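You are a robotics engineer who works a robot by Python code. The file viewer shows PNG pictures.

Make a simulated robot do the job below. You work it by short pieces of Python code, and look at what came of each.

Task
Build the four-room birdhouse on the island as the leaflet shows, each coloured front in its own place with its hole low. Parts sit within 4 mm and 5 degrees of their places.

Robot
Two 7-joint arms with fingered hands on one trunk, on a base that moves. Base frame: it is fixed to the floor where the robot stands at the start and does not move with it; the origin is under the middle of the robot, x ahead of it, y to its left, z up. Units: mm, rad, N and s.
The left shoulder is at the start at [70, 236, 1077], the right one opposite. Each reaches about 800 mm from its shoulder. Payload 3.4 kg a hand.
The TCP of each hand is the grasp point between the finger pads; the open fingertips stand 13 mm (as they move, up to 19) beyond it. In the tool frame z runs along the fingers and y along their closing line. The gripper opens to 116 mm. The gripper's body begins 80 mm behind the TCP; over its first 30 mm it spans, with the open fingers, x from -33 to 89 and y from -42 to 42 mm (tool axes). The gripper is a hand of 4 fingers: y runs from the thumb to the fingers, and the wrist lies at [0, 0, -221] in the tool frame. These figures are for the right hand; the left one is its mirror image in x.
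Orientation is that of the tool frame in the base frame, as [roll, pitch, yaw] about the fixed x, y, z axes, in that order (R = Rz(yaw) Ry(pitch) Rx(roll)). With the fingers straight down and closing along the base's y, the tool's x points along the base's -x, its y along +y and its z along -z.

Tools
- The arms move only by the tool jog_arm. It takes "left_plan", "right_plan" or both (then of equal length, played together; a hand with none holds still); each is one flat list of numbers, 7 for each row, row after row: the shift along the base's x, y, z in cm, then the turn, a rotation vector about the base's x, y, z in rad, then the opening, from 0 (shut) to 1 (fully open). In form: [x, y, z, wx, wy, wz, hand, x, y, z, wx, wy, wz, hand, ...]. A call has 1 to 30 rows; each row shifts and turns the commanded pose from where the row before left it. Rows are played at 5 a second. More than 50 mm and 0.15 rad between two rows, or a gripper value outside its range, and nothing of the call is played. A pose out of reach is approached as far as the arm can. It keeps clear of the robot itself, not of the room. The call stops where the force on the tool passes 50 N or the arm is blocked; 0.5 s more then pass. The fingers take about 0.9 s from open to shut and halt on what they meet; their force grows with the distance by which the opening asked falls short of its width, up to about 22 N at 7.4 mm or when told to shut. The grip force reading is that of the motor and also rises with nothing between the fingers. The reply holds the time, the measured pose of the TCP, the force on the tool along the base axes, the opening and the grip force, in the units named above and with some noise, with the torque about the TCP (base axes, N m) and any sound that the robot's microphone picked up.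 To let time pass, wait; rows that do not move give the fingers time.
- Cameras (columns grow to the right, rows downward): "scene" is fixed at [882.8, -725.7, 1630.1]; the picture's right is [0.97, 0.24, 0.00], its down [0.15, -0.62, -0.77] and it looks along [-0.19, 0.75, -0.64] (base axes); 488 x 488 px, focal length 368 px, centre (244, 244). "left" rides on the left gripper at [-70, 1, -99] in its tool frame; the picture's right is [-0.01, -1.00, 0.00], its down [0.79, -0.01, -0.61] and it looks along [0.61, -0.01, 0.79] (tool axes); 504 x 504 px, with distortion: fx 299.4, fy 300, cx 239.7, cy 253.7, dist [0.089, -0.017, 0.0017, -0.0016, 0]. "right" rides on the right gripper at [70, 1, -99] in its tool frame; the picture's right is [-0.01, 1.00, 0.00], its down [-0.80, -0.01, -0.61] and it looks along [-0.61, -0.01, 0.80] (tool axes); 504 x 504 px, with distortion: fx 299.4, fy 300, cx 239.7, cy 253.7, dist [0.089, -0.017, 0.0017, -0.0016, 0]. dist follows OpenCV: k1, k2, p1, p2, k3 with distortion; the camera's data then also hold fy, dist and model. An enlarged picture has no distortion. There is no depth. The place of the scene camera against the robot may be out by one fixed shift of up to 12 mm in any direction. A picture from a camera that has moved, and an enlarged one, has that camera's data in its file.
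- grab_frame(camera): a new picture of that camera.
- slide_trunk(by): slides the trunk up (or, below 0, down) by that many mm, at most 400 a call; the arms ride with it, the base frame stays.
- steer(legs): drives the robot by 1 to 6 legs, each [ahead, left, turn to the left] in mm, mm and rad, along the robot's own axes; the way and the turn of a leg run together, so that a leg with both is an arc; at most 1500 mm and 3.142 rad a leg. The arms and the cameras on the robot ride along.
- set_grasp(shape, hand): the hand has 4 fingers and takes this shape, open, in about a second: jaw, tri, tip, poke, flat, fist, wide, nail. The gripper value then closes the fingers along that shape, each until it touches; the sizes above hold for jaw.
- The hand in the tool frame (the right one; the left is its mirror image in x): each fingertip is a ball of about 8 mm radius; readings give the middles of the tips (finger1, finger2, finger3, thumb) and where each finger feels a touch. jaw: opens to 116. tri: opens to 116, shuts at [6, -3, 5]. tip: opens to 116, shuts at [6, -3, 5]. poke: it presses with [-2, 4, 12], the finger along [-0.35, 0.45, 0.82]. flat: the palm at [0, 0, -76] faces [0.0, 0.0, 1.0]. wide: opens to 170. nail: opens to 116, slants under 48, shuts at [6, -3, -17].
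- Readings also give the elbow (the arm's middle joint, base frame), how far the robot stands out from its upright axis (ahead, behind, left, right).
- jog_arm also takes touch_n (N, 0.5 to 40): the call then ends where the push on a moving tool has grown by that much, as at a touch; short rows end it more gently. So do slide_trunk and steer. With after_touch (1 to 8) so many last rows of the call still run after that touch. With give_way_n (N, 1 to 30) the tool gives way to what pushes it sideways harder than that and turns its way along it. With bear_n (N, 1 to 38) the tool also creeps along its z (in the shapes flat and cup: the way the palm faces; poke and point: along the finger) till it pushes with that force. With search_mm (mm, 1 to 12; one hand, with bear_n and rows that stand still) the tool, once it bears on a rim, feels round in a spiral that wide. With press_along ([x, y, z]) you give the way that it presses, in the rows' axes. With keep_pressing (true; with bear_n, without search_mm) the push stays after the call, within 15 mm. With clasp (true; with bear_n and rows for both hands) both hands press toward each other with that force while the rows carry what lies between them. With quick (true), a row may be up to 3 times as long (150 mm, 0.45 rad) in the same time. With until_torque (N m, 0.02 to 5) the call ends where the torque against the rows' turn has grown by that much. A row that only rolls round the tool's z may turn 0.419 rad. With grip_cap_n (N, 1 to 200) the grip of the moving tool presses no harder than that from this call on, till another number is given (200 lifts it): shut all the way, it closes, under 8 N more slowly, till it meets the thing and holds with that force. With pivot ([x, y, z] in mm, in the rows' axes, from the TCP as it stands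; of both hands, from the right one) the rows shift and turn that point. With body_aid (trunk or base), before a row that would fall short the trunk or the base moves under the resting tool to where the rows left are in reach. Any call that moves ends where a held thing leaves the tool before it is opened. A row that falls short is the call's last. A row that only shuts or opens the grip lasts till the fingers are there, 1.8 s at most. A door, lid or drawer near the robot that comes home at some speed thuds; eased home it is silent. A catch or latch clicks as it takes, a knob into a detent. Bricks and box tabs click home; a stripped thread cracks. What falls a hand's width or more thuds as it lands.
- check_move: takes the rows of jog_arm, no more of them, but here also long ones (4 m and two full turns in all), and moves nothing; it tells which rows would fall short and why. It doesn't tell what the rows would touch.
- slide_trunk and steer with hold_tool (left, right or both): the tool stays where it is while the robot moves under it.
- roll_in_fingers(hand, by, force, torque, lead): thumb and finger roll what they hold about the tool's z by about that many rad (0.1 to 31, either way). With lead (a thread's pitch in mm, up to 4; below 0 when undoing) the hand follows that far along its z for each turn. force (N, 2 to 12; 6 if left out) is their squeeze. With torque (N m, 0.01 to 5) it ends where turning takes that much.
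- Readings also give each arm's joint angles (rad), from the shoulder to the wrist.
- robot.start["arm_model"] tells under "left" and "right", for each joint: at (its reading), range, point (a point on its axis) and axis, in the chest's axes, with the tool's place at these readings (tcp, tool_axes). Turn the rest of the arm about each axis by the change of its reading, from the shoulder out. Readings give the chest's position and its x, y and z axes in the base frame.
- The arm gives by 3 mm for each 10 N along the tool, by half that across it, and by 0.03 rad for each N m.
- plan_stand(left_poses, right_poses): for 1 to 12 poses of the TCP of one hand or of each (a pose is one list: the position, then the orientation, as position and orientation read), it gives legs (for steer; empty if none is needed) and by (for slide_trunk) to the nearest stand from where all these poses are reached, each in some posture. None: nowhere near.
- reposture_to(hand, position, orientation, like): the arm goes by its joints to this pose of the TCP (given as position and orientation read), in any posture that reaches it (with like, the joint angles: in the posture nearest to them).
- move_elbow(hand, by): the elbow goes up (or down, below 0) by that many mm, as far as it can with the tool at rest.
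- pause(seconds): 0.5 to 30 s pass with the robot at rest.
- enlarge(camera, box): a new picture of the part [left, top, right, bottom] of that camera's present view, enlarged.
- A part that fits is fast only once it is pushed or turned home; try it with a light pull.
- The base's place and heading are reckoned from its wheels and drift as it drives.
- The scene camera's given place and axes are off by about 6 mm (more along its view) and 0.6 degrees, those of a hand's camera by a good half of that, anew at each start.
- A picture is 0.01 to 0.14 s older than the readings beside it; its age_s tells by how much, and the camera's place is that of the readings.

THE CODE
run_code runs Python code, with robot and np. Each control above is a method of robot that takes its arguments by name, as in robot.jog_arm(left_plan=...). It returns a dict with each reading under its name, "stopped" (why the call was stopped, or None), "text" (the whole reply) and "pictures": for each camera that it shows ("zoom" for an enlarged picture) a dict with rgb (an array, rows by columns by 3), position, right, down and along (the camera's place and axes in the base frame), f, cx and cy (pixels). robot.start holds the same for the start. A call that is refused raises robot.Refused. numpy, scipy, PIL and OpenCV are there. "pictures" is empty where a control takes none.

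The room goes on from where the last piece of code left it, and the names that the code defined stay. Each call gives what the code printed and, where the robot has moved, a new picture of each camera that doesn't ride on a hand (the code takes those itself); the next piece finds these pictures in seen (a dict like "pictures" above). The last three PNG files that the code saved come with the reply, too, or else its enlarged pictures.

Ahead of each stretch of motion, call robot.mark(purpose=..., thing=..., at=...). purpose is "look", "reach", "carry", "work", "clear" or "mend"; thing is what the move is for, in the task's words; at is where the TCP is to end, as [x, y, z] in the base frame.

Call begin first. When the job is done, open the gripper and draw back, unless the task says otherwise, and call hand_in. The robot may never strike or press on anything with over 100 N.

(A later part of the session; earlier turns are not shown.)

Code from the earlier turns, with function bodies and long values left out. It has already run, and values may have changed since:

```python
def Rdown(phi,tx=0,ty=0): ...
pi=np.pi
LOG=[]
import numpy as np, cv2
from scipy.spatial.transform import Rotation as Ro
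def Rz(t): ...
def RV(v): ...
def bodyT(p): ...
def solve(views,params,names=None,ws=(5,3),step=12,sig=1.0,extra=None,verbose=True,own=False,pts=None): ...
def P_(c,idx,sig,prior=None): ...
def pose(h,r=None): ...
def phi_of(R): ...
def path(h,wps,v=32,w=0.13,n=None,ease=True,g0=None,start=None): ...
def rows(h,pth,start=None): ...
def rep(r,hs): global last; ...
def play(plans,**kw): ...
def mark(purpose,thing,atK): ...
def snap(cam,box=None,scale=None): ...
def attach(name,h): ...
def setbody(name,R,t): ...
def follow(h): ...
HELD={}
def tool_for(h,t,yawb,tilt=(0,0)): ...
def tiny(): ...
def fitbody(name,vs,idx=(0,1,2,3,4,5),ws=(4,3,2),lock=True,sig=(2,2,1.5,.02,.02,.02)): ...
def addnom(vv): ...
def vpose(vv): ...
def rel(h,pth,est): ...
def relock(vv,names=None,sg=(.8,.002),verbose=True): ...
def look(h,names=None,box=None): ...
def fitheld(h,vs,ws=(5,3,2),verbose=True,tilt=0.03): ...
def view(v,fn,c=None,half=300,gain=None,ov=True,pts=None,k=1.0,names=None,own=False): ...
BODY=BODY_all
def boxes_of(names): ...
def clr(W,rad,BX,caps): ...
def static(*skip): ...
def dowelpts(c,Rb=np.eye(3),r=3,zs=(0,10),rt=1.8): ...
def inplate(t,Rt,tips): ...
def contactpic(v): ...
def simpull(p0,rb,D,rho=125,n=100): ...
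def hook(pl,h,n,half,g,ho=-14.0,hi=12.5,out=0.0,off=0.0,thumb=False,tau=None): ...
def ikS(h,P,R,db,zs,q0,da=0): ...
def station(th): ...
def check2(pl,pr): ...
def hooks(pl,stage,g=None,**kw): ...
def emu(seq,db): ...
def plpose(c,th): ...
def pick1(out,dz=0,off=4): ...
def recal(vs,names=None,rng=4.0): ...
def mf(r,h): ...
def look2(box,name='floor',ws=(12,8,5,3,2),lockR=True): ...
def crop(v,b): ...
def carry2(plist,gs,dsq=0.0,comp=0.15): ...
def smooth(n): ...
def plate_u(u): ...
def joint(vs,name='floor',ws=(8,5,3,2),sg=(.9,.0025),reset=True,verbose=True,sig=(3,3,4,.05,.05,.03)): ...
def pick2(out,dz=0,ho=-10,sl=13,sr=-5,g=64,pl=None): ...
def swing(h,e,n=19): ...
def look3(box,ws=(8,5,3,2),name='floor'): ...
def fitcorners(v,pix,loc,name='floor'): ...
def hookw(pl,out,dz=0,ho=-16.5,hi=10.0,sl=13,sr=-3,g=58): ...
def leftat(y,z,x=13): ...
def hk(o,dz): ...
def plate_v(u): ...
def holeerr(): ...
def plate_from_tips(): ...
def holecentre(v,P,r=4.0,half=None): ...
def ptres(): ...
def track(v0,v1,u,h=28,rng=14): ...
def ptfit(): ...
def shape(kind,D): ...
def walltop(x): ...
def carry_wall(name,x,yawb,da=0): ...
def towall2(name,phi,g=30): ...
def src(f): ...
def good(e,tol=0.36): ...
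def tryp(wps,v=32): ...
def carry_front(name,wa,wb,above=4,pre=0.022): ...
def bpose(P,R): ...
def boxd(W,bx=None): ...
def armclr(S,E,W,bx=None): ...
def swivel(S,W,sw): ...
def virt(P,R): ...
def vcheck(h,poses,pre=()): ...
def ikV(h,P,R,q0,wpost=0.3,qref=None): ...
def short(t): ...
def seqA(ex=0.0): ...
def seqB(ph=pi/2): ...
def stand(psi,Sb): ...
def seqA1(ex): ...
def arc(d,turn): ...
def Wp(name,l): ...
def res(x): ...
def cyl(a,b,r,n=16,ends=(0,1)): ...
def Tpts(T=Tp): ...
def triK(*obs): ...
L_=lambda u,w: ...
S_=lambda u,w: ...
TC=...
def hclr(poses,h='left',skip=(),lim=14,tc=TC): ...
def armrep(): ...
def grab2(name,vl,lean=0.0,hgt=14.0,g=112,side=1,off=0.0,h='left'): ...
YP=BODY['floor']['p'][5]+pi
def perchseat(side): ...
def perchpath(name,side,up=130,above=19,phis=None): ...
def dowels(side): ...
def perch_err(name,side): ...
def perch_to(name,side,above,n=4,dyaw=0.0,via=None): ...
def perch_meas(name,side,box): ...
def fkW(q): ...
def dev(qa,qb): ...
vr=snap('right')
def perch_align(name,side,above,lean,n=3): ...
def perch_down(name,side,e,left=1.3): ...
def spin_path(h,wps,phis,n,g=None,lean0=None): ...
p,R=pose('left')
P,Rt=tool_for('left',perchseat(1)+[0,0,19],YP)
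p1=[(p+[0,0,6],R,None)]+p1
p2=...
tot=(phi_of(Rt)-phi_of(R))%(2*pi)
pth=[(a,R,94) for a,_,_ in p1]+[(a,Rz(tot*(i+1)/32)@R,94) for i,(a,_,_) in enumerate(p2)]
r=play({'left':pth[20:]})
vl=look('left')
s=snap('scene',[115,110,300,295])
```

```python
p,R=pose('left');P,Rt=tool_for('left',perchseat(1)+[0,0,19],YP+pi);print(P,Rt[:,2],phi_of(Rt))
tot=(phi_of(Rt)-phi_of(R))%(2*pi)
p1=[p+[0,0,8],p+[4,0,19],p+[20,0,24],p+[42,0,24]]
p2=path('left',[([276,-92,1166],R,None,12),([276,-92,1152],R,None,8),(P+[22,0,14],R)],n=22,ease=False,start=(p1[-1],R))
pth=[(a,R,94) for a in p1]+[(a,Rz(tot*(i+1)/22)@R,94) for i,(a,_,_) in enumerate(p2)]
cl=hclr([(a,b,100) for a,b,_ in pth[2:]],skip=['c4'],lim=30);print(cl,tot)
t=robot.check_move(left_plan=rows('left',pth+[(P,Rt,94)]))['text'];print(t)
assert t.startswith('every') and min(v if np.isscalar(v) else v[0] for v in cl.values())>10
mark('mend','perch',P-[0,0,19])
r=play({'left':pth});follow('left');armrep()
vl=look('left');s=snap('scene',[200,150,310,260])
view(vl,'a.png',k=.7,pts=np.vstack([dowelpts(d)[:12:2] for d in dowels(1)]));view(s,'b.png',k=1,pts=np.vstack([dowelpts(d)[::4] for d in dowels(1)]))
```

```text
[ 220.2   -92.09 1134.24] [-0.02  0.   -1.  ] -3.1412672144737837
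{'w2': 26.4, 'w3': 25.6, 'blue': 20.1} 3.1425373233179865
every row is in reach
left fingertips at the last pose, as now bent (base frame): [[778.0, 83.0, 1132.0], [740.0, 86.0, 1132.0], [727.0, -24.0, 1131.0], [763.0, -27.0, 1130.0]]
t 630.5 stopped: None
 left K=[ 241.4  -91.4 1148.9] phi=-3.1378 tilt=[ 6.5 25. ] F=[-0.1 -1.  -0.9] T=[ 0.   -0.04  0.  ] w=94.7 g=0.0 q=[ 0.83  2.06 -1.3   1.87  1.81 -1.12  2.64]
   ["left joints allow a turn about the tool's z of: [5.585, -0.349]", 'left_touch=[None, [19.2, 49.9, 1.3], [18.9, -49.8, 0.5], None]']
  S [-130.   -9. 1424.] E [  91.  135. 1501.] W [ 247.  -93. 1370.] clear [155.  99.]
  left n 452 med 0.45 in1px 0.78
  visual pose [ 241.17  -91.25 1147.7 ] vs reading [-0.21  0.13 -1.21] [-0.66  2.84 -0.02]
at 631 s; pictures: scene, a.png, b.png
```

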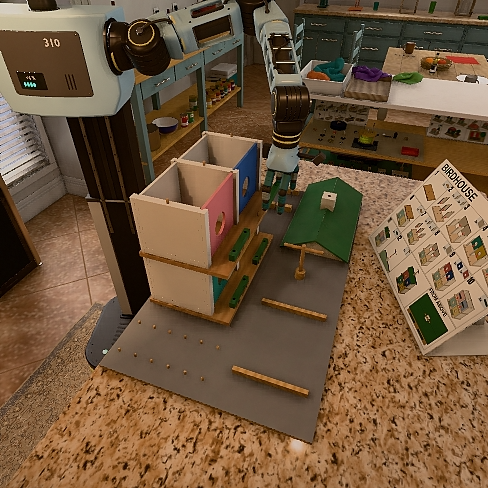

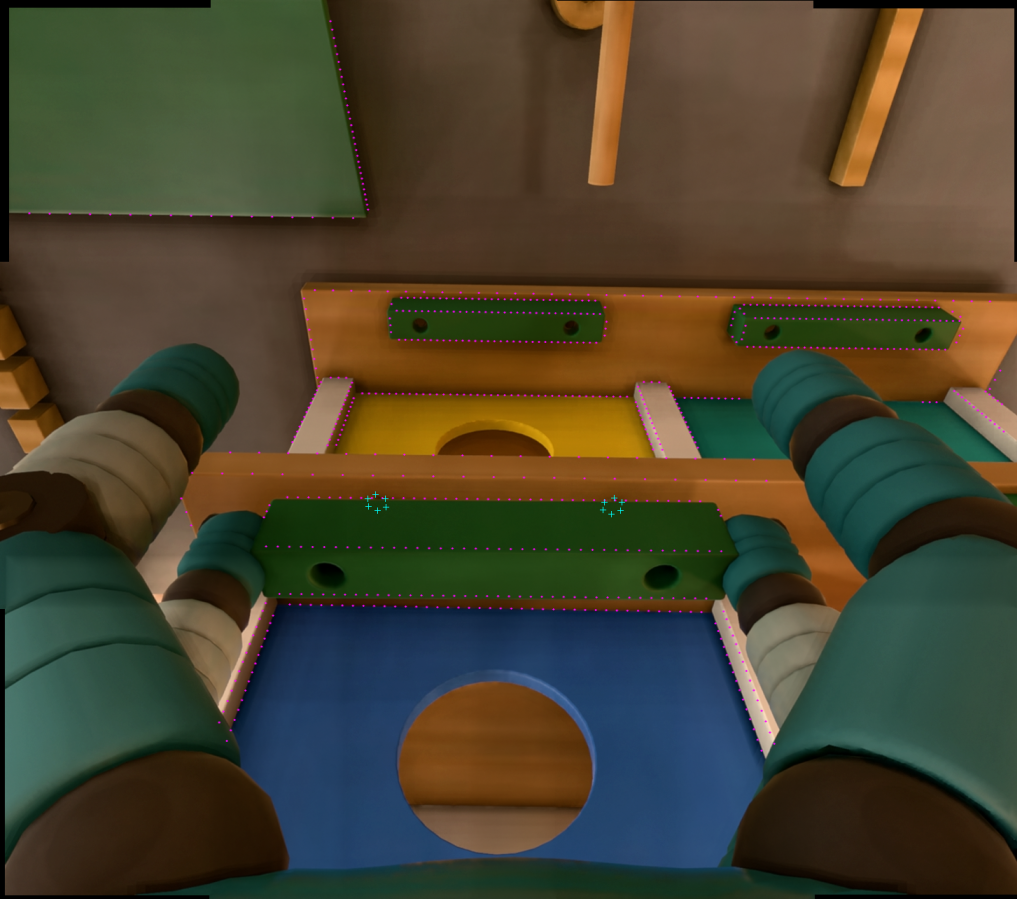

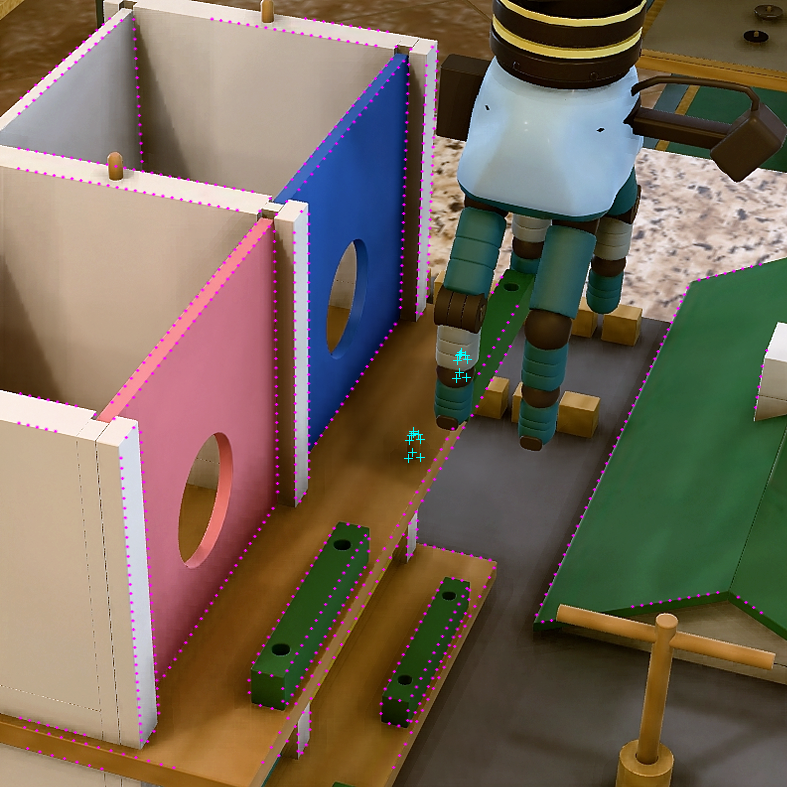

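```python
fitheld('left',[vl,s],tilt=0.008,verbose=False)
mark('carry','perch',perchseat(1)+[20,0,0])
p,R=pose('left');b=np.array(BODY['c4']['p'][:3]);dy=(YP-BODY['c4']['p'][5]+pi/2)%pi-pi/2;print(dy)
Rn=RV([0,0.025,0])@Rdown(phi_of(R)+dy);P=perchseat(1)+[0,0,14.6]+Rn@R.T@(p-b)
pth=path('left',[(P+[3,0,4],Rn,None,4),(P,Rn)],n=5);r=play({'left':pth+[pth[-1]]});follow('left')
def perch_meas(name,side,box):
    vl=look('left');s=snap('scene',box);t,Rt=vpose(vl)
    if name in INH: setbody(name,Rt@INH[name][0],t+Rt@INH[name][1])
    b=BODY[name]['p'];solve([vl,s],[(b,i,b[i],sg) for i,sg in zip(range(6),[1,1,1,.006,.006,.015])],names=[name],ws=(4,3,2),step=7,verbose=False);attach(name,'left')
    Rb,tb=bodyT(b);INH[name]=(Rt.T@Rb,Rt.T@(tb-t));print(name,np.array(b)*[1,1,1,1e3,1e3,1e3],INH[name][1]);return vl,s,perch_err(name,side)
INH={}
t,Rt=vpose(vl);Rb,_=bodyT([0,0,0,0,0,BODY['c4']['p'][5]-dy]);INH['c4']=(Rt.T@Rb,Rt.T@(b-t))
vl,s,e=perch_meas('c4',1,[215,160,295,240])
view(vl,'a.png',c=(700,760),half=(420,180),k=1.6,pts=np.vstack([dowelpts(d)[:12:2] for d in dowels(1)]))
```

```text
c4 pose [  221.46   -92.03  1150.47    11.38    -6.89 -1564.16] change [ 0.43 -0.57  1.39  8.75 -7.69 -1.01] +- [0.24 0.29 0.27 6.09 4.44 5.51]
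-0.0023848911111130633
t 632.0 stopped: None
 left K=[ 221.   -91.5 1127.1] phi=-3.1408 tilt=[ 2.6 22. ] F=[0.8 0.2 0.6] T=[-0.    0.03  0.  ] w=95.1 g=0.0 q=[ 0.81  2.07 -1.35  1.96  1.76 -1.03  2.71]
   ["left joints allow a turn about the tool's z of: [5.585, -0.349]", 'left_touch=[None, [19.1, 50.4, 1.3], [19.4, -49.3, 0.5], None]']
  left n 388 med 0.45 in1px 0.76
  visual pose [ 219.29  -91.58 1127.09] vs reading [-1.66 -0.07 -0.01] [-1.46  2.52  1.84]
c4 [  199.43   -92.2   1129.35    -2.52   -15.42 -1563.67] [19.91 -0.56 -1.77]
  hole minus dowel foot [-0.05 -0.14 14.04] [-0.25 -0.14 13.86]
a.png offset 280 580 k 1.6
at 632 s; pictures: scene, a.png
```

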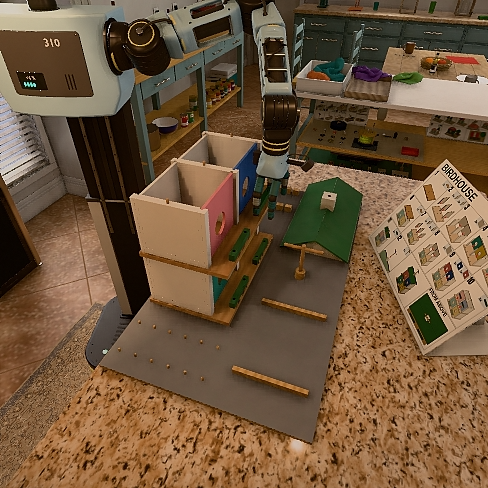

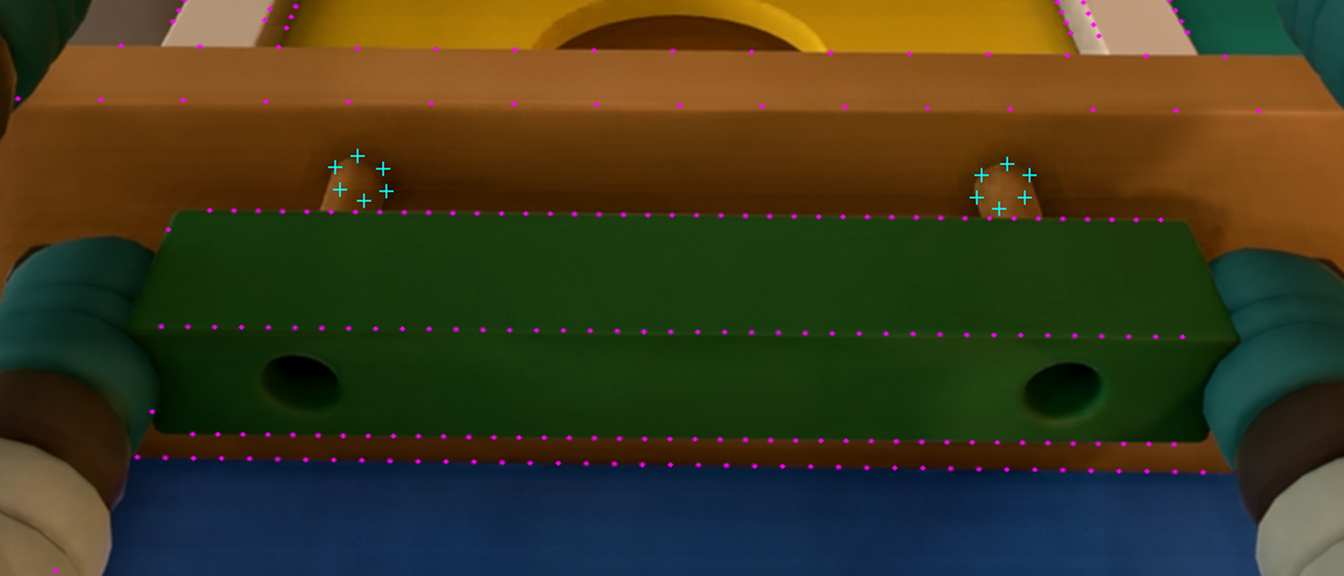

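```python
r=perch_down('c4',1,e,left=1.8)
vl,s,e=perch_meas('c4',1,[215,160,295,240])
if max(abs(x[0]) for x in e)<1.5 and max(x[2] for x in e)<4:
    p,R=pose('left');mark('clear','perch',p+[0,0,40])
    r=play({'left':[(p,R,104),(p,R,116),(p,R,116),(p,R,116)]});HELD.pop('left');print(r.get('left_touch'))
    vl=look('left',names=static('c4'));s=snap('scene',[215,160,295,240]);BODY['c4']['p'][2:5]=[perchseat(1)[2],0,0]
    fitbody('c4',[vl,s],lock=False,idx=(0,1,2,5),sig=(1,1,1,.01,.01,.02))
view(vl,'a.png',c=(700,760),half=(450,180),k=1.6);view(s,'b.png',k=1.5)
```

```text
t 633.6 stopped: None
 left K=[ 219.2  -91.3 1116. ] phi=-3.1408 tilt=[ 2.6 24. ] F=[ 0.5 -0.7  0. ] T=[ 0.03 -0.04  0.04] w=95.1 g=0.1 q=[ 0.8   2.05 -1.37  1.95  1.75 -1.    2.71]
   ["left joints allow a turn about the tool's z of: [5.585, -0.349]", 'left_touch=[None, [18.4, 49.5, 1.1], [19.1, -49.6, 0.2], None]']
  left n 389 med 0.53 in1px 0.7
  visual pose [ 219.44  -92.06 1114.86] vs reading [ 0.22 -0.74 -1.14] [-1.62  1.89  0.69]
c4 [  199.34   -92.46  1116.91     0.45   -24.2  -1566.86] [20.15 -0.36 -1.53]
  hole minus dowel foot [-0.09 -0.35  1.51] [-0.07 -0.35  1.53]
t 635.4 stopped: None
 left K=[ 218.9  -91.7 1115.7] phi=-3.1408 tilt=[ 2.6 22. ] F=[0.2 0.4 0.2] T=[-0.02  0.01  0.01] w=115.5 g=0.2 q=[ 0.8   2.05 -1.37  1.95  1.75 -1.    2.71]
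   ["left joints allow a turn about the tool's z of: [5.585, -0.349]", 'left_mean force=[0.14, 0.07, 1.15]']
None
  left n 389 med 0.51 in1px 0.7
  visual pose [ 219.08  -92.54 1114.4 ] vs reading [ 0.23 -0.88 -1.3 ] [-1.6   2.86  0.58]
  left n 67 med 0.72 in1px 0.7
  scene n 29 med 0.5 in1px 0.76
c4 [  199.86   -91.74  1115.89     0.       0.   -1569.04] +- [0.23 0.21 0.27 1.98]
a.png offset 250 580 k 1.6
at 635 s; pictures: scene, a.png, b.png
```

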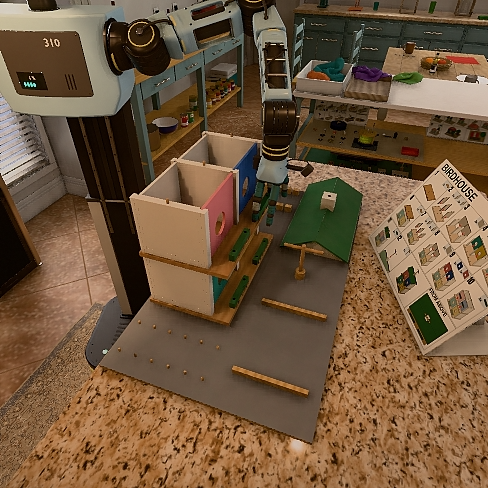

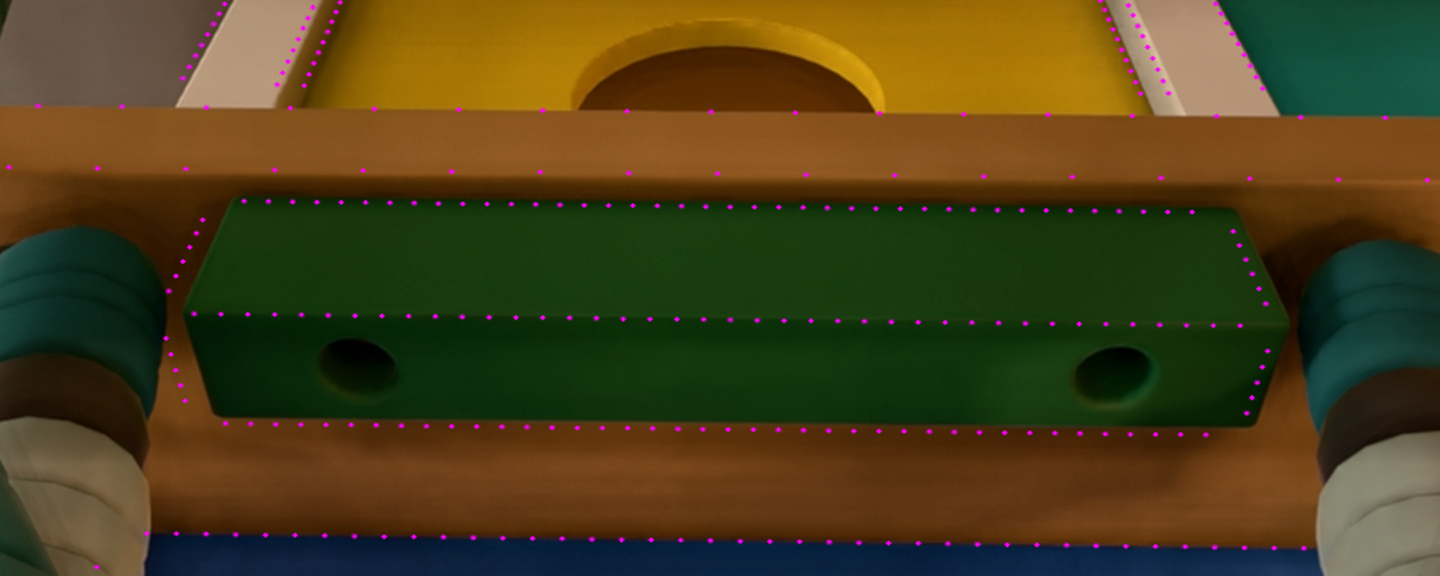

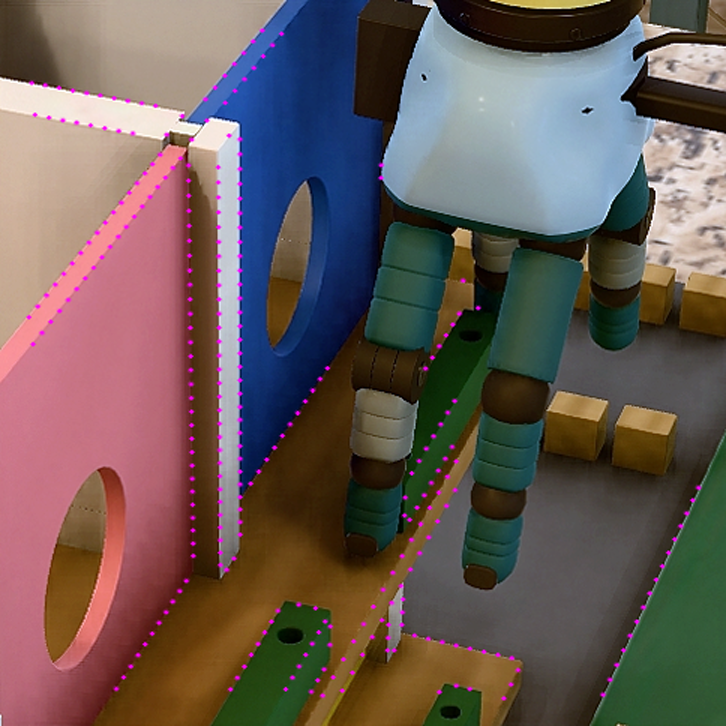

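```python
print(last['left_fingertips'])
rowsx=[]
for i,r_ in enumerate(LOG):
    for h in ('left','right'):
        if h+'_fingertips' not in r_: continue
        T_=np.array(r_[h+'_fingertips']);dv=np.abs(np.abs(T_[:,0])-19).max()
        if dv>1.5: print(i,r_['clock'],h,T_.tolist(),r_.get(h+'_touch'),r_[h+'_force'],r_[h+'_grip_force'])
print('push',[ (r_['left_fingertips'],r_['left_force']) for r_ in LOG if abs(r_['clock']-607.6)<0.05])
for i,r_ in enumerate(LOG):
    for h in ('left','right'):
        if r_.get(h+'_grip_force',0)>15 and r_[h+'_force'][2]<-1.8: print(i,r_['clock'],h,r_[h+'_gripper_width'],r_[h+'_force'],r_.get(h+'_mean force'))
tiny()
```

```text
[[-19.1, 66.2, 3.8], [18.9, 62.9, 5.8], [19.2, -62.9, 5.6], [-18.1, -66.4, 4.7]]
122 295.1 right [[18.5, 55.5, 5.4], [-19.2, 56.0, 5.0], [-18.8, -55.1, 4.7], [17.4, -56.3, 4.7]] None [-0.5, 0.3, -0.2] 0.1
123 295.1 right [[18.5, 55.5, 5.4], [-19.2, 56.0, 5.0], [-18.8, -55.1, 4.7], [17.4, -56.3, 4.7]] None [-0.5, 0.3, -0.2] 0.1
169 387.6 right [[19.4, 36.2, 4.3], [-18.9, 36.3, 4.8], [-19.1, -35.1, 3.7], [17.4, -37.5, 5.4]] None [-0.7, 0.6, 0.2] 0.0
push [([[-18.3, 5.0, 3.9], [18.1, 5.5, 3.0], [18.7, -2.6, 4.2], [-18.6, -5.1, 3.7]], [-0.9, -4.0, 0.3])]
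10 28.3 right 11.9 [-1.2, -0.4, -2.5] None
14 33.8 right 11.9 [0.6, 0.7, -2.0] [0.0, -0.1, -0.95]
at 635 s; pictures: none.png
```

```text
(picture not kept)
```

```python
BODY['c4']['p'][:]=[199.8,-92.6,1115.2,0,0,BODY['c4']['p'][5]]
BODY['roof']['p'][1]+=1.0
ch=np.array(BODY['roof']['p'][:3]);PHR=BODY['roof']['p'][5]-pi/4
p,R=pose('left');ph0=phi_of(R)%(2*pi)
p1=[p+[0,0,4],p+[0,0,14],p+[4,0,27],p+[22,0,33]]
p2=path('left',[([290,-60,1150],R,None,40),(ch+[0,-15,110],R,None,35),(ch+[0,0,58],R)],n=19,ease=False,start=(p1[-1],R))
pl=[(a,R,116) for a in p1]
for i,(a,_,_) in enumerate(p2):
    f=np.clip((i-0.5)/17,0,1);lean=RV(Ro.from_matrix(R@Rdown(ph0).T).as_rotvec()*np.clip(1-(i+1)/2,0,1))
    pl.append((a,lean@Rdown(ph0+(PHR-ph0)*f),float(116-(116-42)*np.clip((i-3)/10,0,1))))
pl.append(pl[-1])
print(hclr(pl[2:],lim=25))
pr0,Rr0=pose('right');az=0.42
Rv=RV(np.array([np.sin(az),-np.cos(az),0])*0.55)@Rdown(az+pi);Pv=np.array([-400,-410,1330.]);print(Rv[:,2],pr0)
pr=path('right',[(Pv,Rv,116)],n=len(pl))
print(check2(pl,pr))
tiny()
```

```text
{'blue': 17.2, 'c4': 19.4, 'roof': 17.0}
[ 0.48  0.21 -0.85] [-573.   -449.22 1400.9 ]
every row is in reach
left fingertips at the last pose, as now bent (base frame): [[926.0, 197.0, 1044.0], [954.0, 222.0, 1042.0], [876.0, 322.0, 1043.0], [845.0, 301.0, 1044.0]]
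right fingertips at the last pose, as now bent (base frame): [[67.0, -156.0, 1318.0], [97.0, -147.0, 1338.0], [136.0, -273.0, 1337.0], [106.0, -282.0, 1319.0]]
at 635 s; pictures: scene, none.png
```

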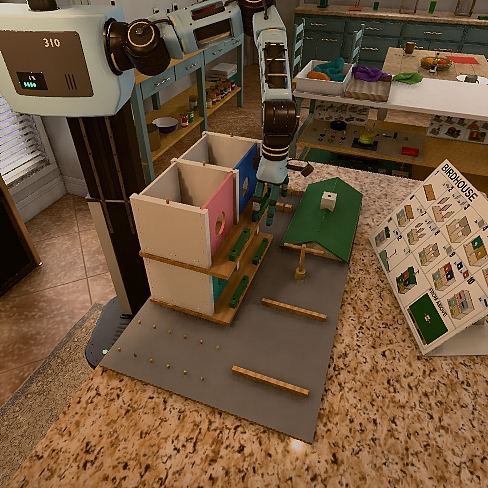

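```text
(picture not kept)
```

```python
mark('reach','roof',ch+[0,0,19])
r=play({'left':pl,'right':pr});armrep()
vr=look('right');s=snap('scene',[200,150,380,300])
vl=snap('left');addnom(vl)
view(vl,'a.png',k=.7);view(vr,'b.png',k=.8);view(s,'c.png',k=1)
```

```text
t 641.6 stopped: None
 left K=[ 339.2  156.2 1046. ] phi=0.7814 tilt=[ 1.1 -1.7] F=[-0.5 -0.3 -0.1] T=[-0.03  0.03  0.02] w=41.9 g=0.0 q=[ 1.4   2.07 -2.14  1.13  2.01 -0.98 -0.63]
 right K=[-400.7 -410.7 1328.6] phi=-2.7256 tilt=[ 214.8 -477.4] F=[-0.  -0.5 -0.2] T=[ 0.01 -0.01  0.01] w=114.8 g=0.0 q=[ 1.92  1.21 -1.63  2.13  2.19 -1.32 -2.34]
   ["left joints allow a turn about the tool's z of: [2.443, -3.84]", "right joints allow a turn about the tool's z of: [5.585, -0.698]"]
  S [-129.   -8. 1423.] E [  79.  174. 1427.] W [ 339.  156. 1267.] clear [138. 148.]
  right n 514 med 0.47 in1px 0.84
  visual pose [-400.45 -412.78 1328.81] vs reading [ 0.21 -2.06  0.21] [-1.25 -2.15 -2.61]
at 642 s; pictures: scene, a.png, b.png, c.png
```

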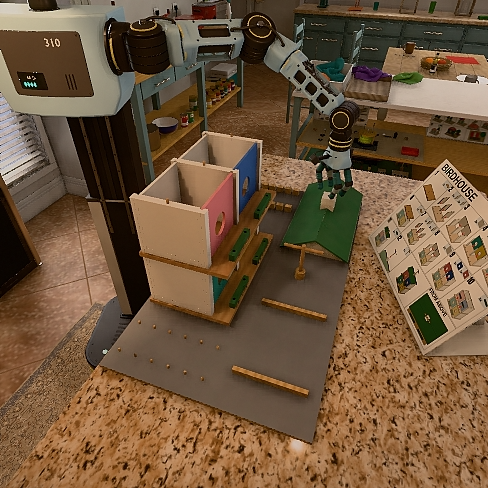

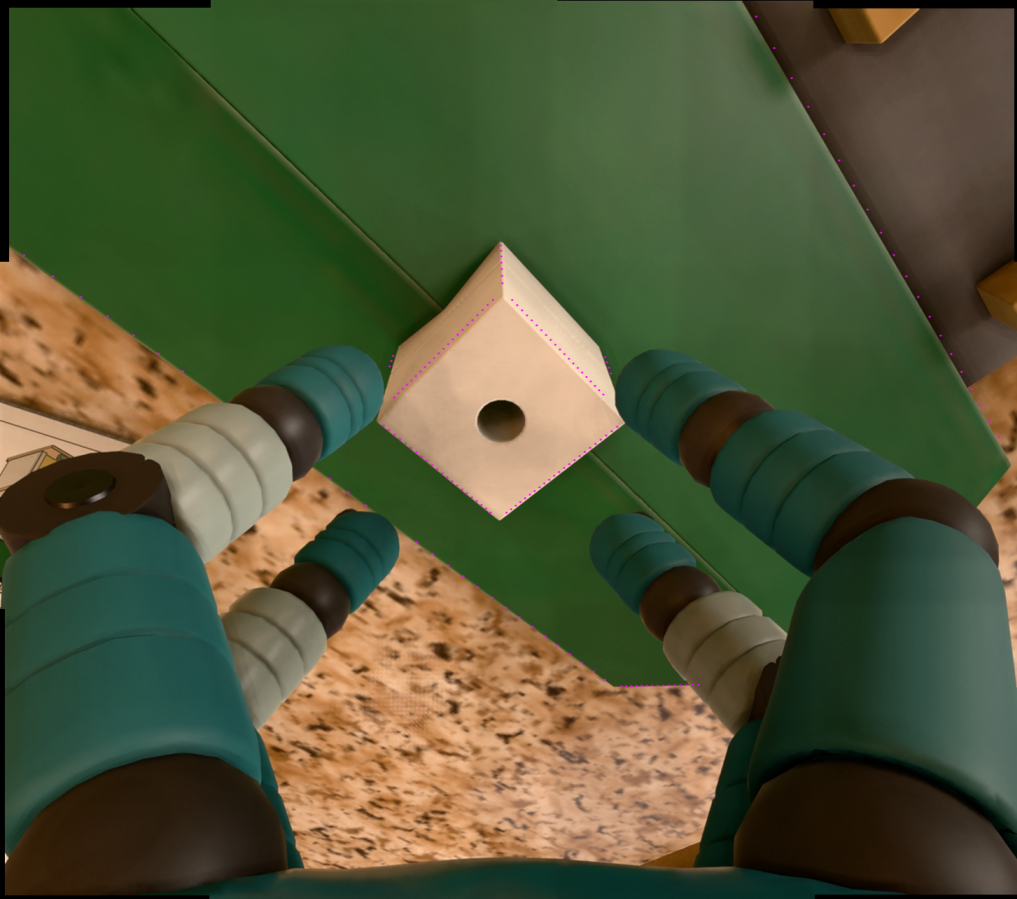

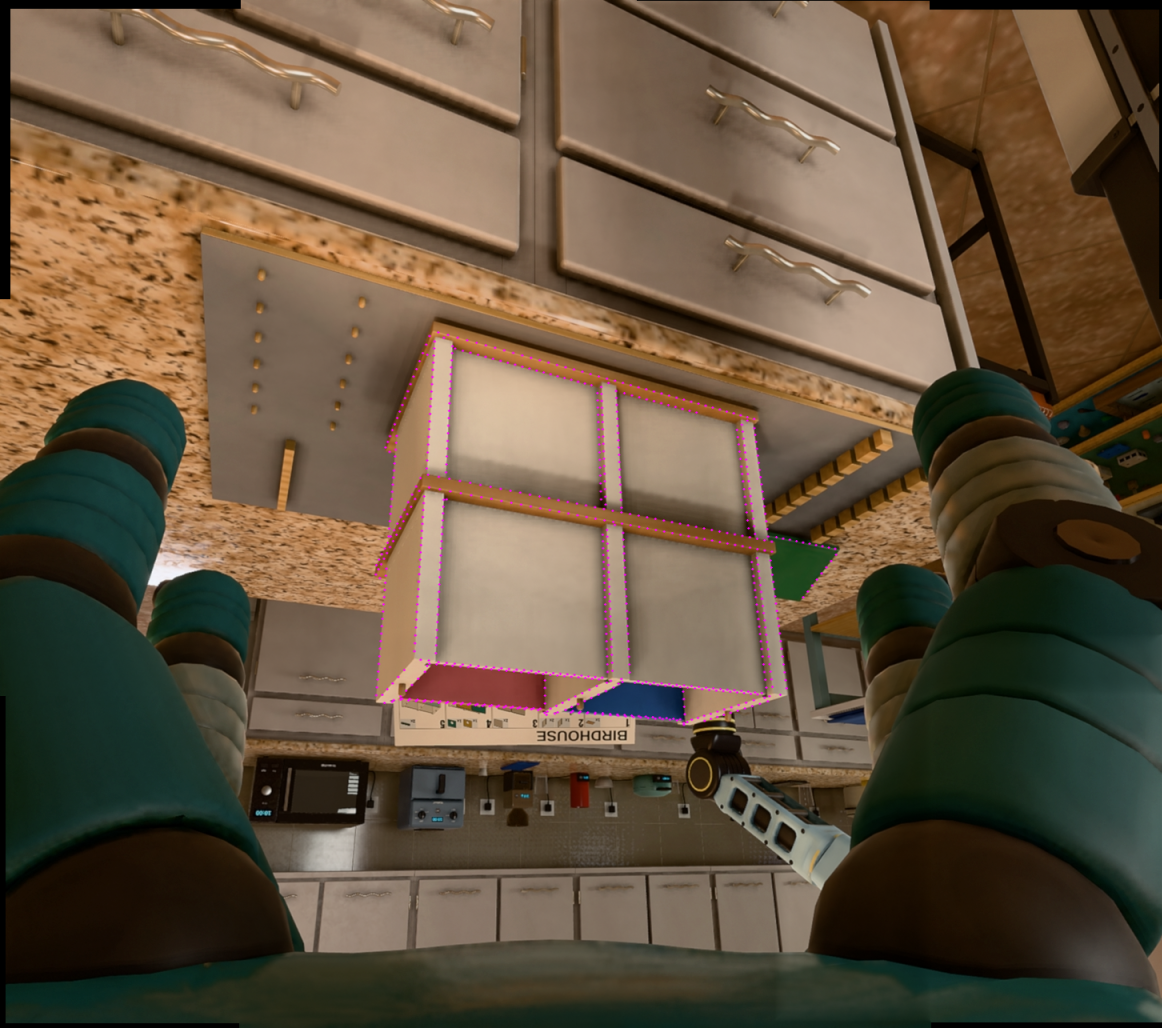

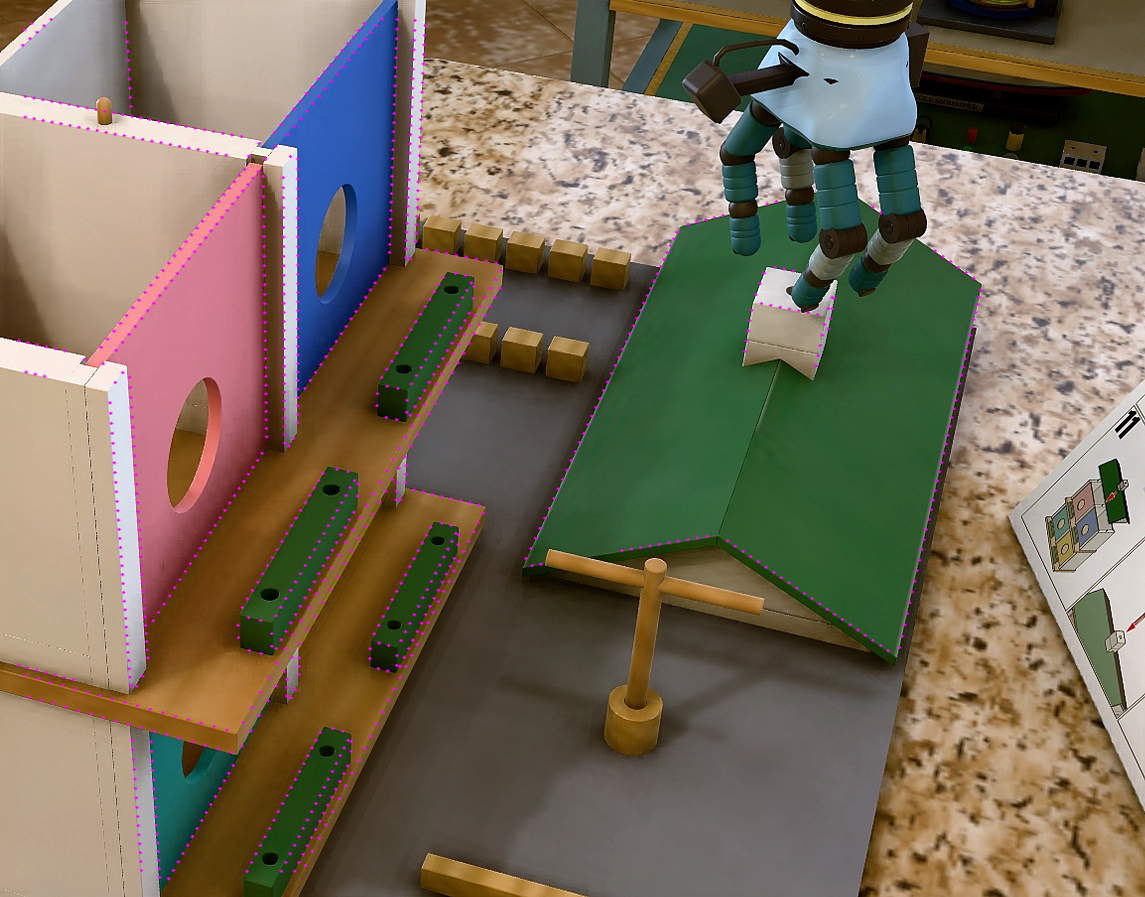

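```python
fitbody('roof',[s,vr],lock=False,idx=(0,1,5))
relock(vl,['roof']);est=vpose(vl);print(est[0],pose('left')[0])
ch=np.array(BODY['roof']['p'][:3]);PHR=BODY['roof']['p'][5]-pi/4;Pg=ch+[0,0,19.5];Rg=Rdown(PHR)
r=play({'left':rel('left',[(Pg+[0,0,z],Rg,42) for z in (33,28,23,18,13,8,4,0)],est)},touch_n=3)
vl=snap('left');addnom(vl);relock(vl,['roof']);t,Rt=vpose(vl);print('chimney axis in tool',Rt.T@(ch+[0,0,32.2]-t),phi_of(Rt)-PHR)
view(vl,'a.png',k=.7)
```

```text
scene n 183 med 0.13 in1px 0.97
  right n 23 med 0.31 in1px 1.0
roof [ 337.96  154.25  989.      0.      0.   1572.96] +- [0.11 0.23 1.01]
  left n 117 med 0.34 in1px 0.86
[ 339.61  153.72 1047.8 ] [ 339.19  156.23 1046.  ]
t 643.7 stopped: None
 left K=[ 337.3  157.5 1006.6] phi=0.7894 tilt=[1.8 1.8] F=[0.2 0.2 0.1] T=[0.03 0.04 0.01] w=41.9 g=0.2 q=[ 1.55  2.   -2.37  1.02  2.08 -0.91 -0.67]
   ["left joints allow a turn about the tool's z of: [2.269, -3.84]"]
  left n 136 med 0.26 in1px 0.82
chimney axis in tool [  0.23  -0.27 -14.05] 0.0006061270772229621
at 644 s; pictures: scene, a.png
```

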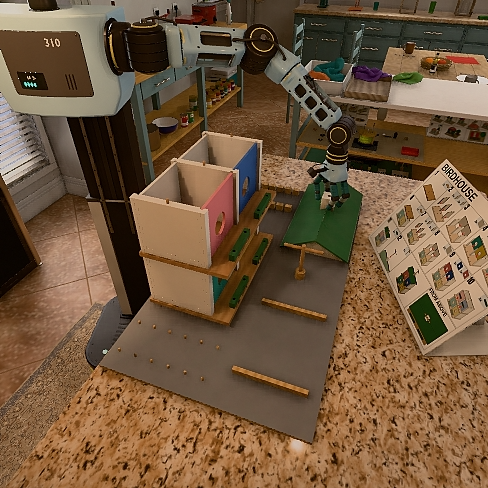

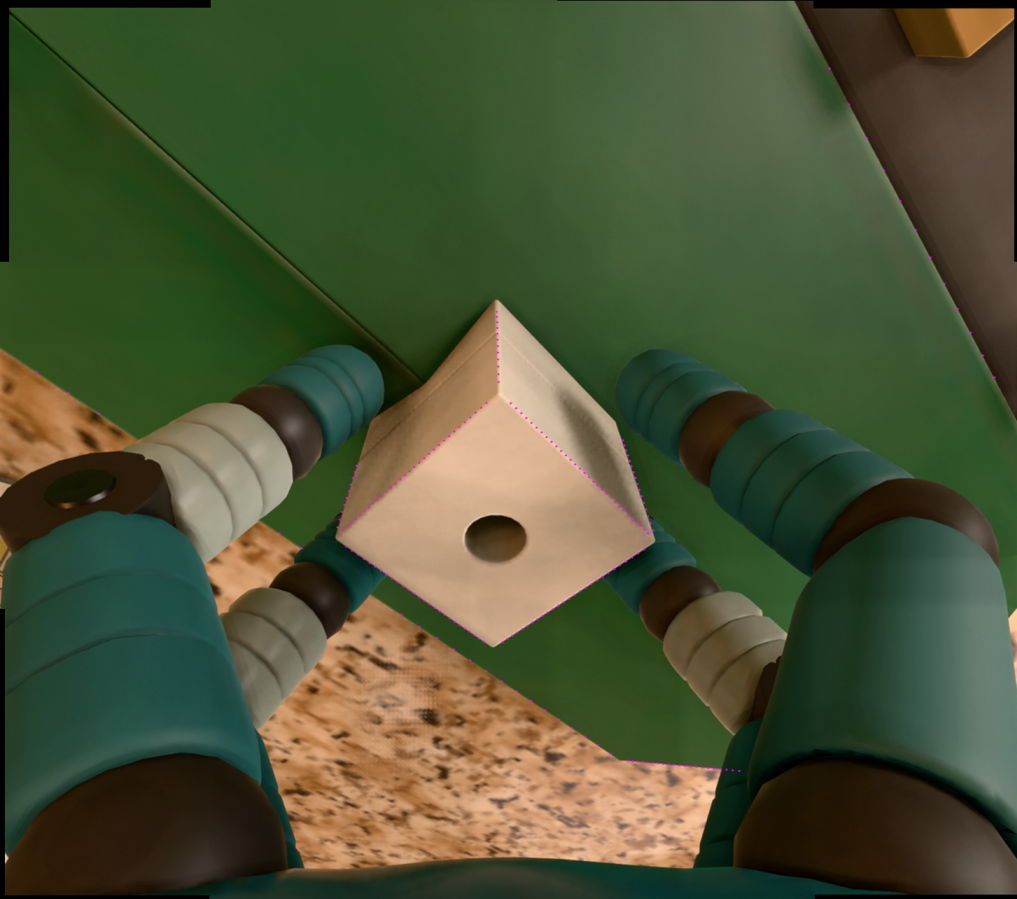

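```python
p,R=pose('left');r=play({'left':[(p,R,30),(p,R,0),(p,R,0),(p,R,0)]});print(r['left_fingertips'])
def roof_in_hand(pic=None):
    vl=snap('left');addnom(vl);keep=list(BODY['roof']['p'])
    vl['n'][:]=0;t,Rt=vpose(vl)
    if 'roof' in INH: setbody('roof',Rt@INH['roof'][0],t+Rt@INH['roof'][1])
    b=BODY['roof']['p'];solve([vl],[(b,i,b[i],sg) for i,sg in zip(range(6),[2,2,3,.03,.03,.03])],names=['roof'],ws=(8,5,3,2),step=7,verbose=False)
    Rb,tb=bodyT(b);INH['roof']=(Rt.T@Rb,Rt.T@(tb-t));R0=Rdown(0).T@Rz(pi/4)
    print('  roof in tool',INH['roof'][1],'turn',Ro.from_matrix(INH['roof'][0]@R0.T).as_rotvec()*1000)
    if pic: view(vl,pic,k=.7)
    BODY['roof']['p'][:]=keep;return vl
INH['roof']=(Rt.T@bodyT(BODY['roof']['p'])[0],Rt.T@(ch-t))
vl=roof_in_hand('a.png')
```

```text
t 646.3 stopped: None
 left K=[ 337.5  157.3 1006.4] phi=0.7914 tilt=[0.4 0.4] F=[ 2.  -0.5 -0.8] T=[-0.02 -0.02  0.  ] w=25.2 g=15.0 q=[ 1.55  2.   -2.36  1.03  2.08 -0.9  -0.66]
   ["left joints allow a turn about the tool's z of: [2.269, -3.84]", 'left_mean force=[0.74, -0.64, 0.19]', 'left_touch=[[-15.5, 13.4, 2.6], [14.5, 12.9, 3.4], [15.2, -12.9, 2.9], [-14.6, -13.4, 3.5]]']
[[-18.8, 16.7, 2.5], [19.2, 16.4, 3.7], [18.3, -17.0, 2.4], [-20.1, -17.3, 3.8]]
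  roof in tool [ 0.22 -0.76 18.01] turn [-1.38 -0.35 -0.71]
at 646 s; pictures: scene, a.png
```

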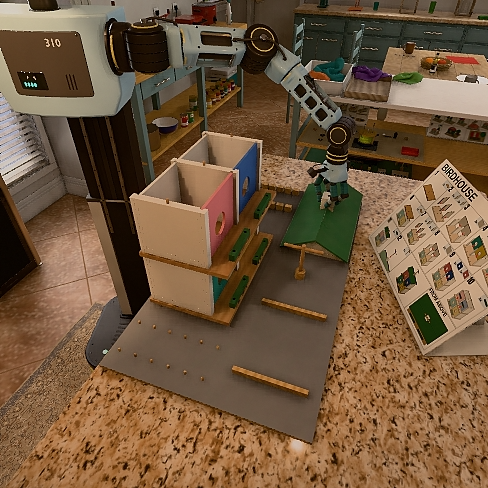

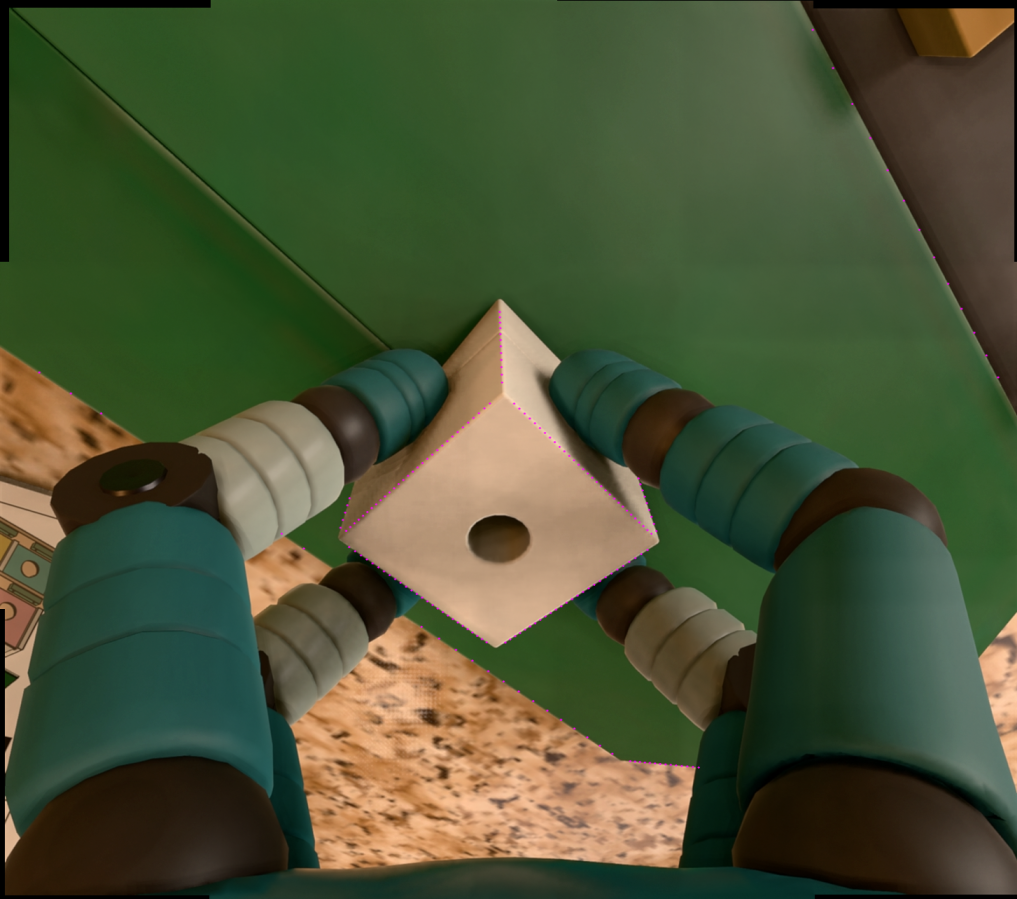

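```python
mark('carry','roof',[85,-175,1319])
p,R=pose('left');r=play({'left':[(p+[0,0,z],R,0) for z in (1.5,4,8,11,11,11)]});print(r['left_fingertips'])
t0=r['clock'];vl=roof_in_hand()
r=robot.pause(seconds=2.0);rep(r,['left']);vl=roof_in_hand('a.png');print(r['clock']-t0)
```

```text
t 647.7 stopped: None
 left K=[ 337.4  158.3 1018.3] phi=0.7894 tilt=[1.8 1.8] F=[ 0.5  0.3 -5.7] T=[-0.01 -0.02  0.01] w=24.9 g=22.4 q=[ 1.49  2.03 -2.28  1.07  2.05 -0.92 -0.64]
   ["left joints allow a turn about the tool's z of: [2.269, -3.84]", 'left_mean force=[-0.07, -0.21, -5.62]', 'left_touch=[[-15.3, 13.2, 3.1], [15.2, 13.0, 2.8], [15.5, -13.5, 3.1], [-15.8, -13.5, 3.7]]']
[[-19.1, 15.9, 3.4], [18.8, 16.9, 3.1], [18.3, -17.0, 2.4], [-18.7, -16.4, 2.2]]
  roof in tool [-0.07 -1.03 17.9 ] turn [-4.1   0.31 -1.13]
t 649.7 stopped: None
 left K=[ 337.4  158.1 1018.3] phi=0.7914 tilt=[1.8 1.8] F=[ 0.2 -0.2 -5.8] T=[-0.01  0.01 -0.04] w=24.9 g=22.1 q=[ 1.49  2.03 -2.28  1.07  2.05 -0.92 -0.64]
   ['left_mean force=[0.21, -0.13, -5.96]', 'left_touch=[[-14.4, 13.4, 3.3], [15.5, 13.1, 2.7], [15.7, -13.3, 2.4], [-16.1, -13.7, 3.2]]']
  roof in tool [-0.15 -1.02 17.82] turn [-6.06 -0.62 -0.68]
2.0
at 650 s; pictures: scene, a.png
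```

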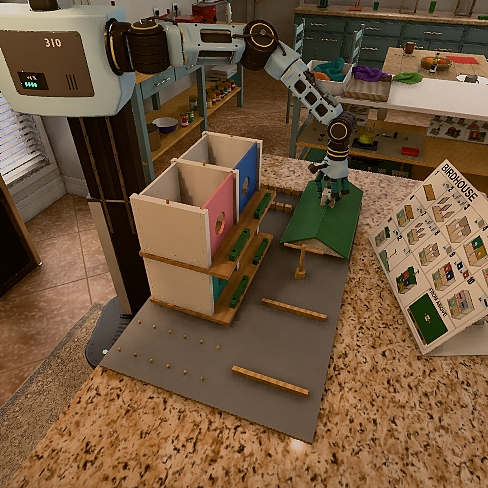

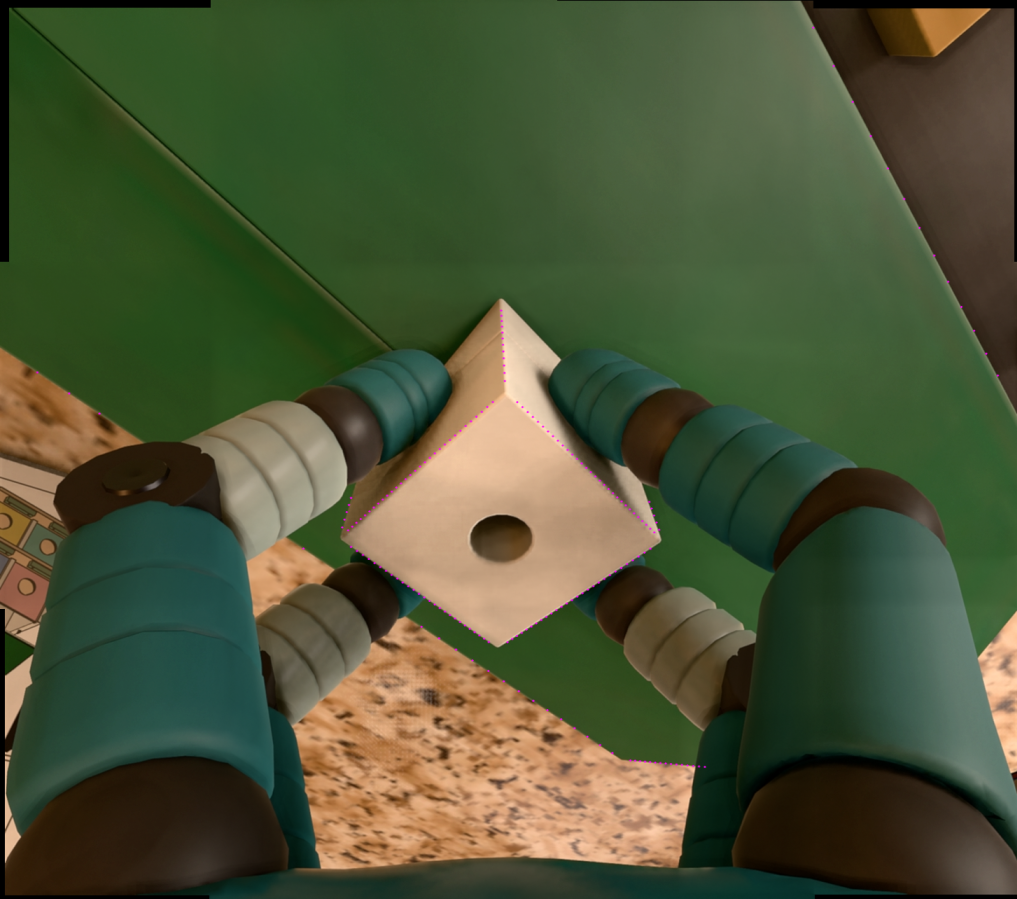

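```python
s=snap('scene',[115,90,300,275]);vr=snap('right');addnom(vr);relock(vr,names=['base','floor','w4','w5','w6','b3','b4'],verbose=False)
for n in ('w1','w2','w3'):
    b=BODY[n]['p'];solve([s,vr],P_(b,range(6),[1,1.5,.5,.01,.005,.01]),names=[n],ws=(4,3,2),step=7,verbose=False);print('  ',n,np.array(b)*[1,1,1,1e3,1e3,1e3])
DW=np.array([BODY[n]['p'][:3] for n in ('w1','w2','w3')]);RC=DW.mean(0);d=DW[2]-DW[0];YR=np.arctan2(d[1],d[0]);print(RC,YR,np.linalg.norm(d)/2)
p,R=pose('left');HELD['left']=('roof',*INH['roof']);follow('left')
P,Rt=tool_for('left',RC+[0,0,63+19],YR);print(P,Rt[:,2],phi_of(Rt))
pth=path('left',[(p+[0,-3,125],R,None,60),([325,-10,1290],R,None,60),([295,-100,1352],Rt,None,40),(P+[25,0,12],Rt,None,16),(P,Rt)],n=30)
print(robot.check_move(left_plan=rows('left',pth))['text'])
print('steps',np.round(np.linalg.norm(np.diff([p]+[a for a,_,_ in pth],axis=0),axis=1)))
RP=np.array([[x,y,z] for x in np.linspace(-188,188,30) for y,z in [(yy,-63) for yy in np.linspace(-80,80,13)]+[(-98,-57),(98,-57)]])
BX=boxes_of(['w1','w2','w3','floor','c3','c4','red','blue']);caps=dict(TC,**{'d%d'%i:(DW[i],DW[i]+[0,0,9],3) for i in range(3)})
o={}
for a,b,_ in pth:
    Rb=b@INH['roof'][0];tb=a+b@INH['roof'][1];c=clr(RP@Rb.T+tb,0,BX,caps)
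    for k,v in c.items(): o[k]=min(o.get(k,1e9),round(float(v),1))
print(o);view(s,'a.png',k=.8)
```

```text
w1 [   85.53  -338.13  1237.52     1.82     1.44 -3130.36]
   w2 [  84.75 -175.76 1237.9     2.93    0.81    5.6 ]
   w3 [  84.77  -12.42 1238.      2.3     0.67    6.34]
[  85.02 -175.44 1237.81] 1.573124794157035 162.8564469452589
[  85.92 -176.14 1337.62] [-0.  0. -1.] 0.7870407469989162
every row is in reach
left fingertips at the last pose, as now bent (base frame): [[604.0, -65.0, 1336.0], [634.0, -42.0, 1336.0], [613.0, -16.0, 1337.0], [584.0, -40.0, 1337.0]]
steps [ 7. 17. 24. 24. 24. 24. 24. 24. 24. 24. 24. 24. 24. 24. 24. 24. 24. 24. 24. 24. 24. 24. 24. 24. 24. 24. 24. 24. 17.  7.]
{'w1': 19.2, 'w2': 18.8, 'w3': 18.8, 'floor': 27.5, 'c3': 84.6, 'c4': 29.0, 'red': 21.4, 'blue': 21.4, 'rod': 78.9, 'bar': 82.0, 'stand': 83.5, 'd0': 7.3, 'd1': 8.7, 'd2': 6.9}
at 650 s; pictures: scene, a.png
```

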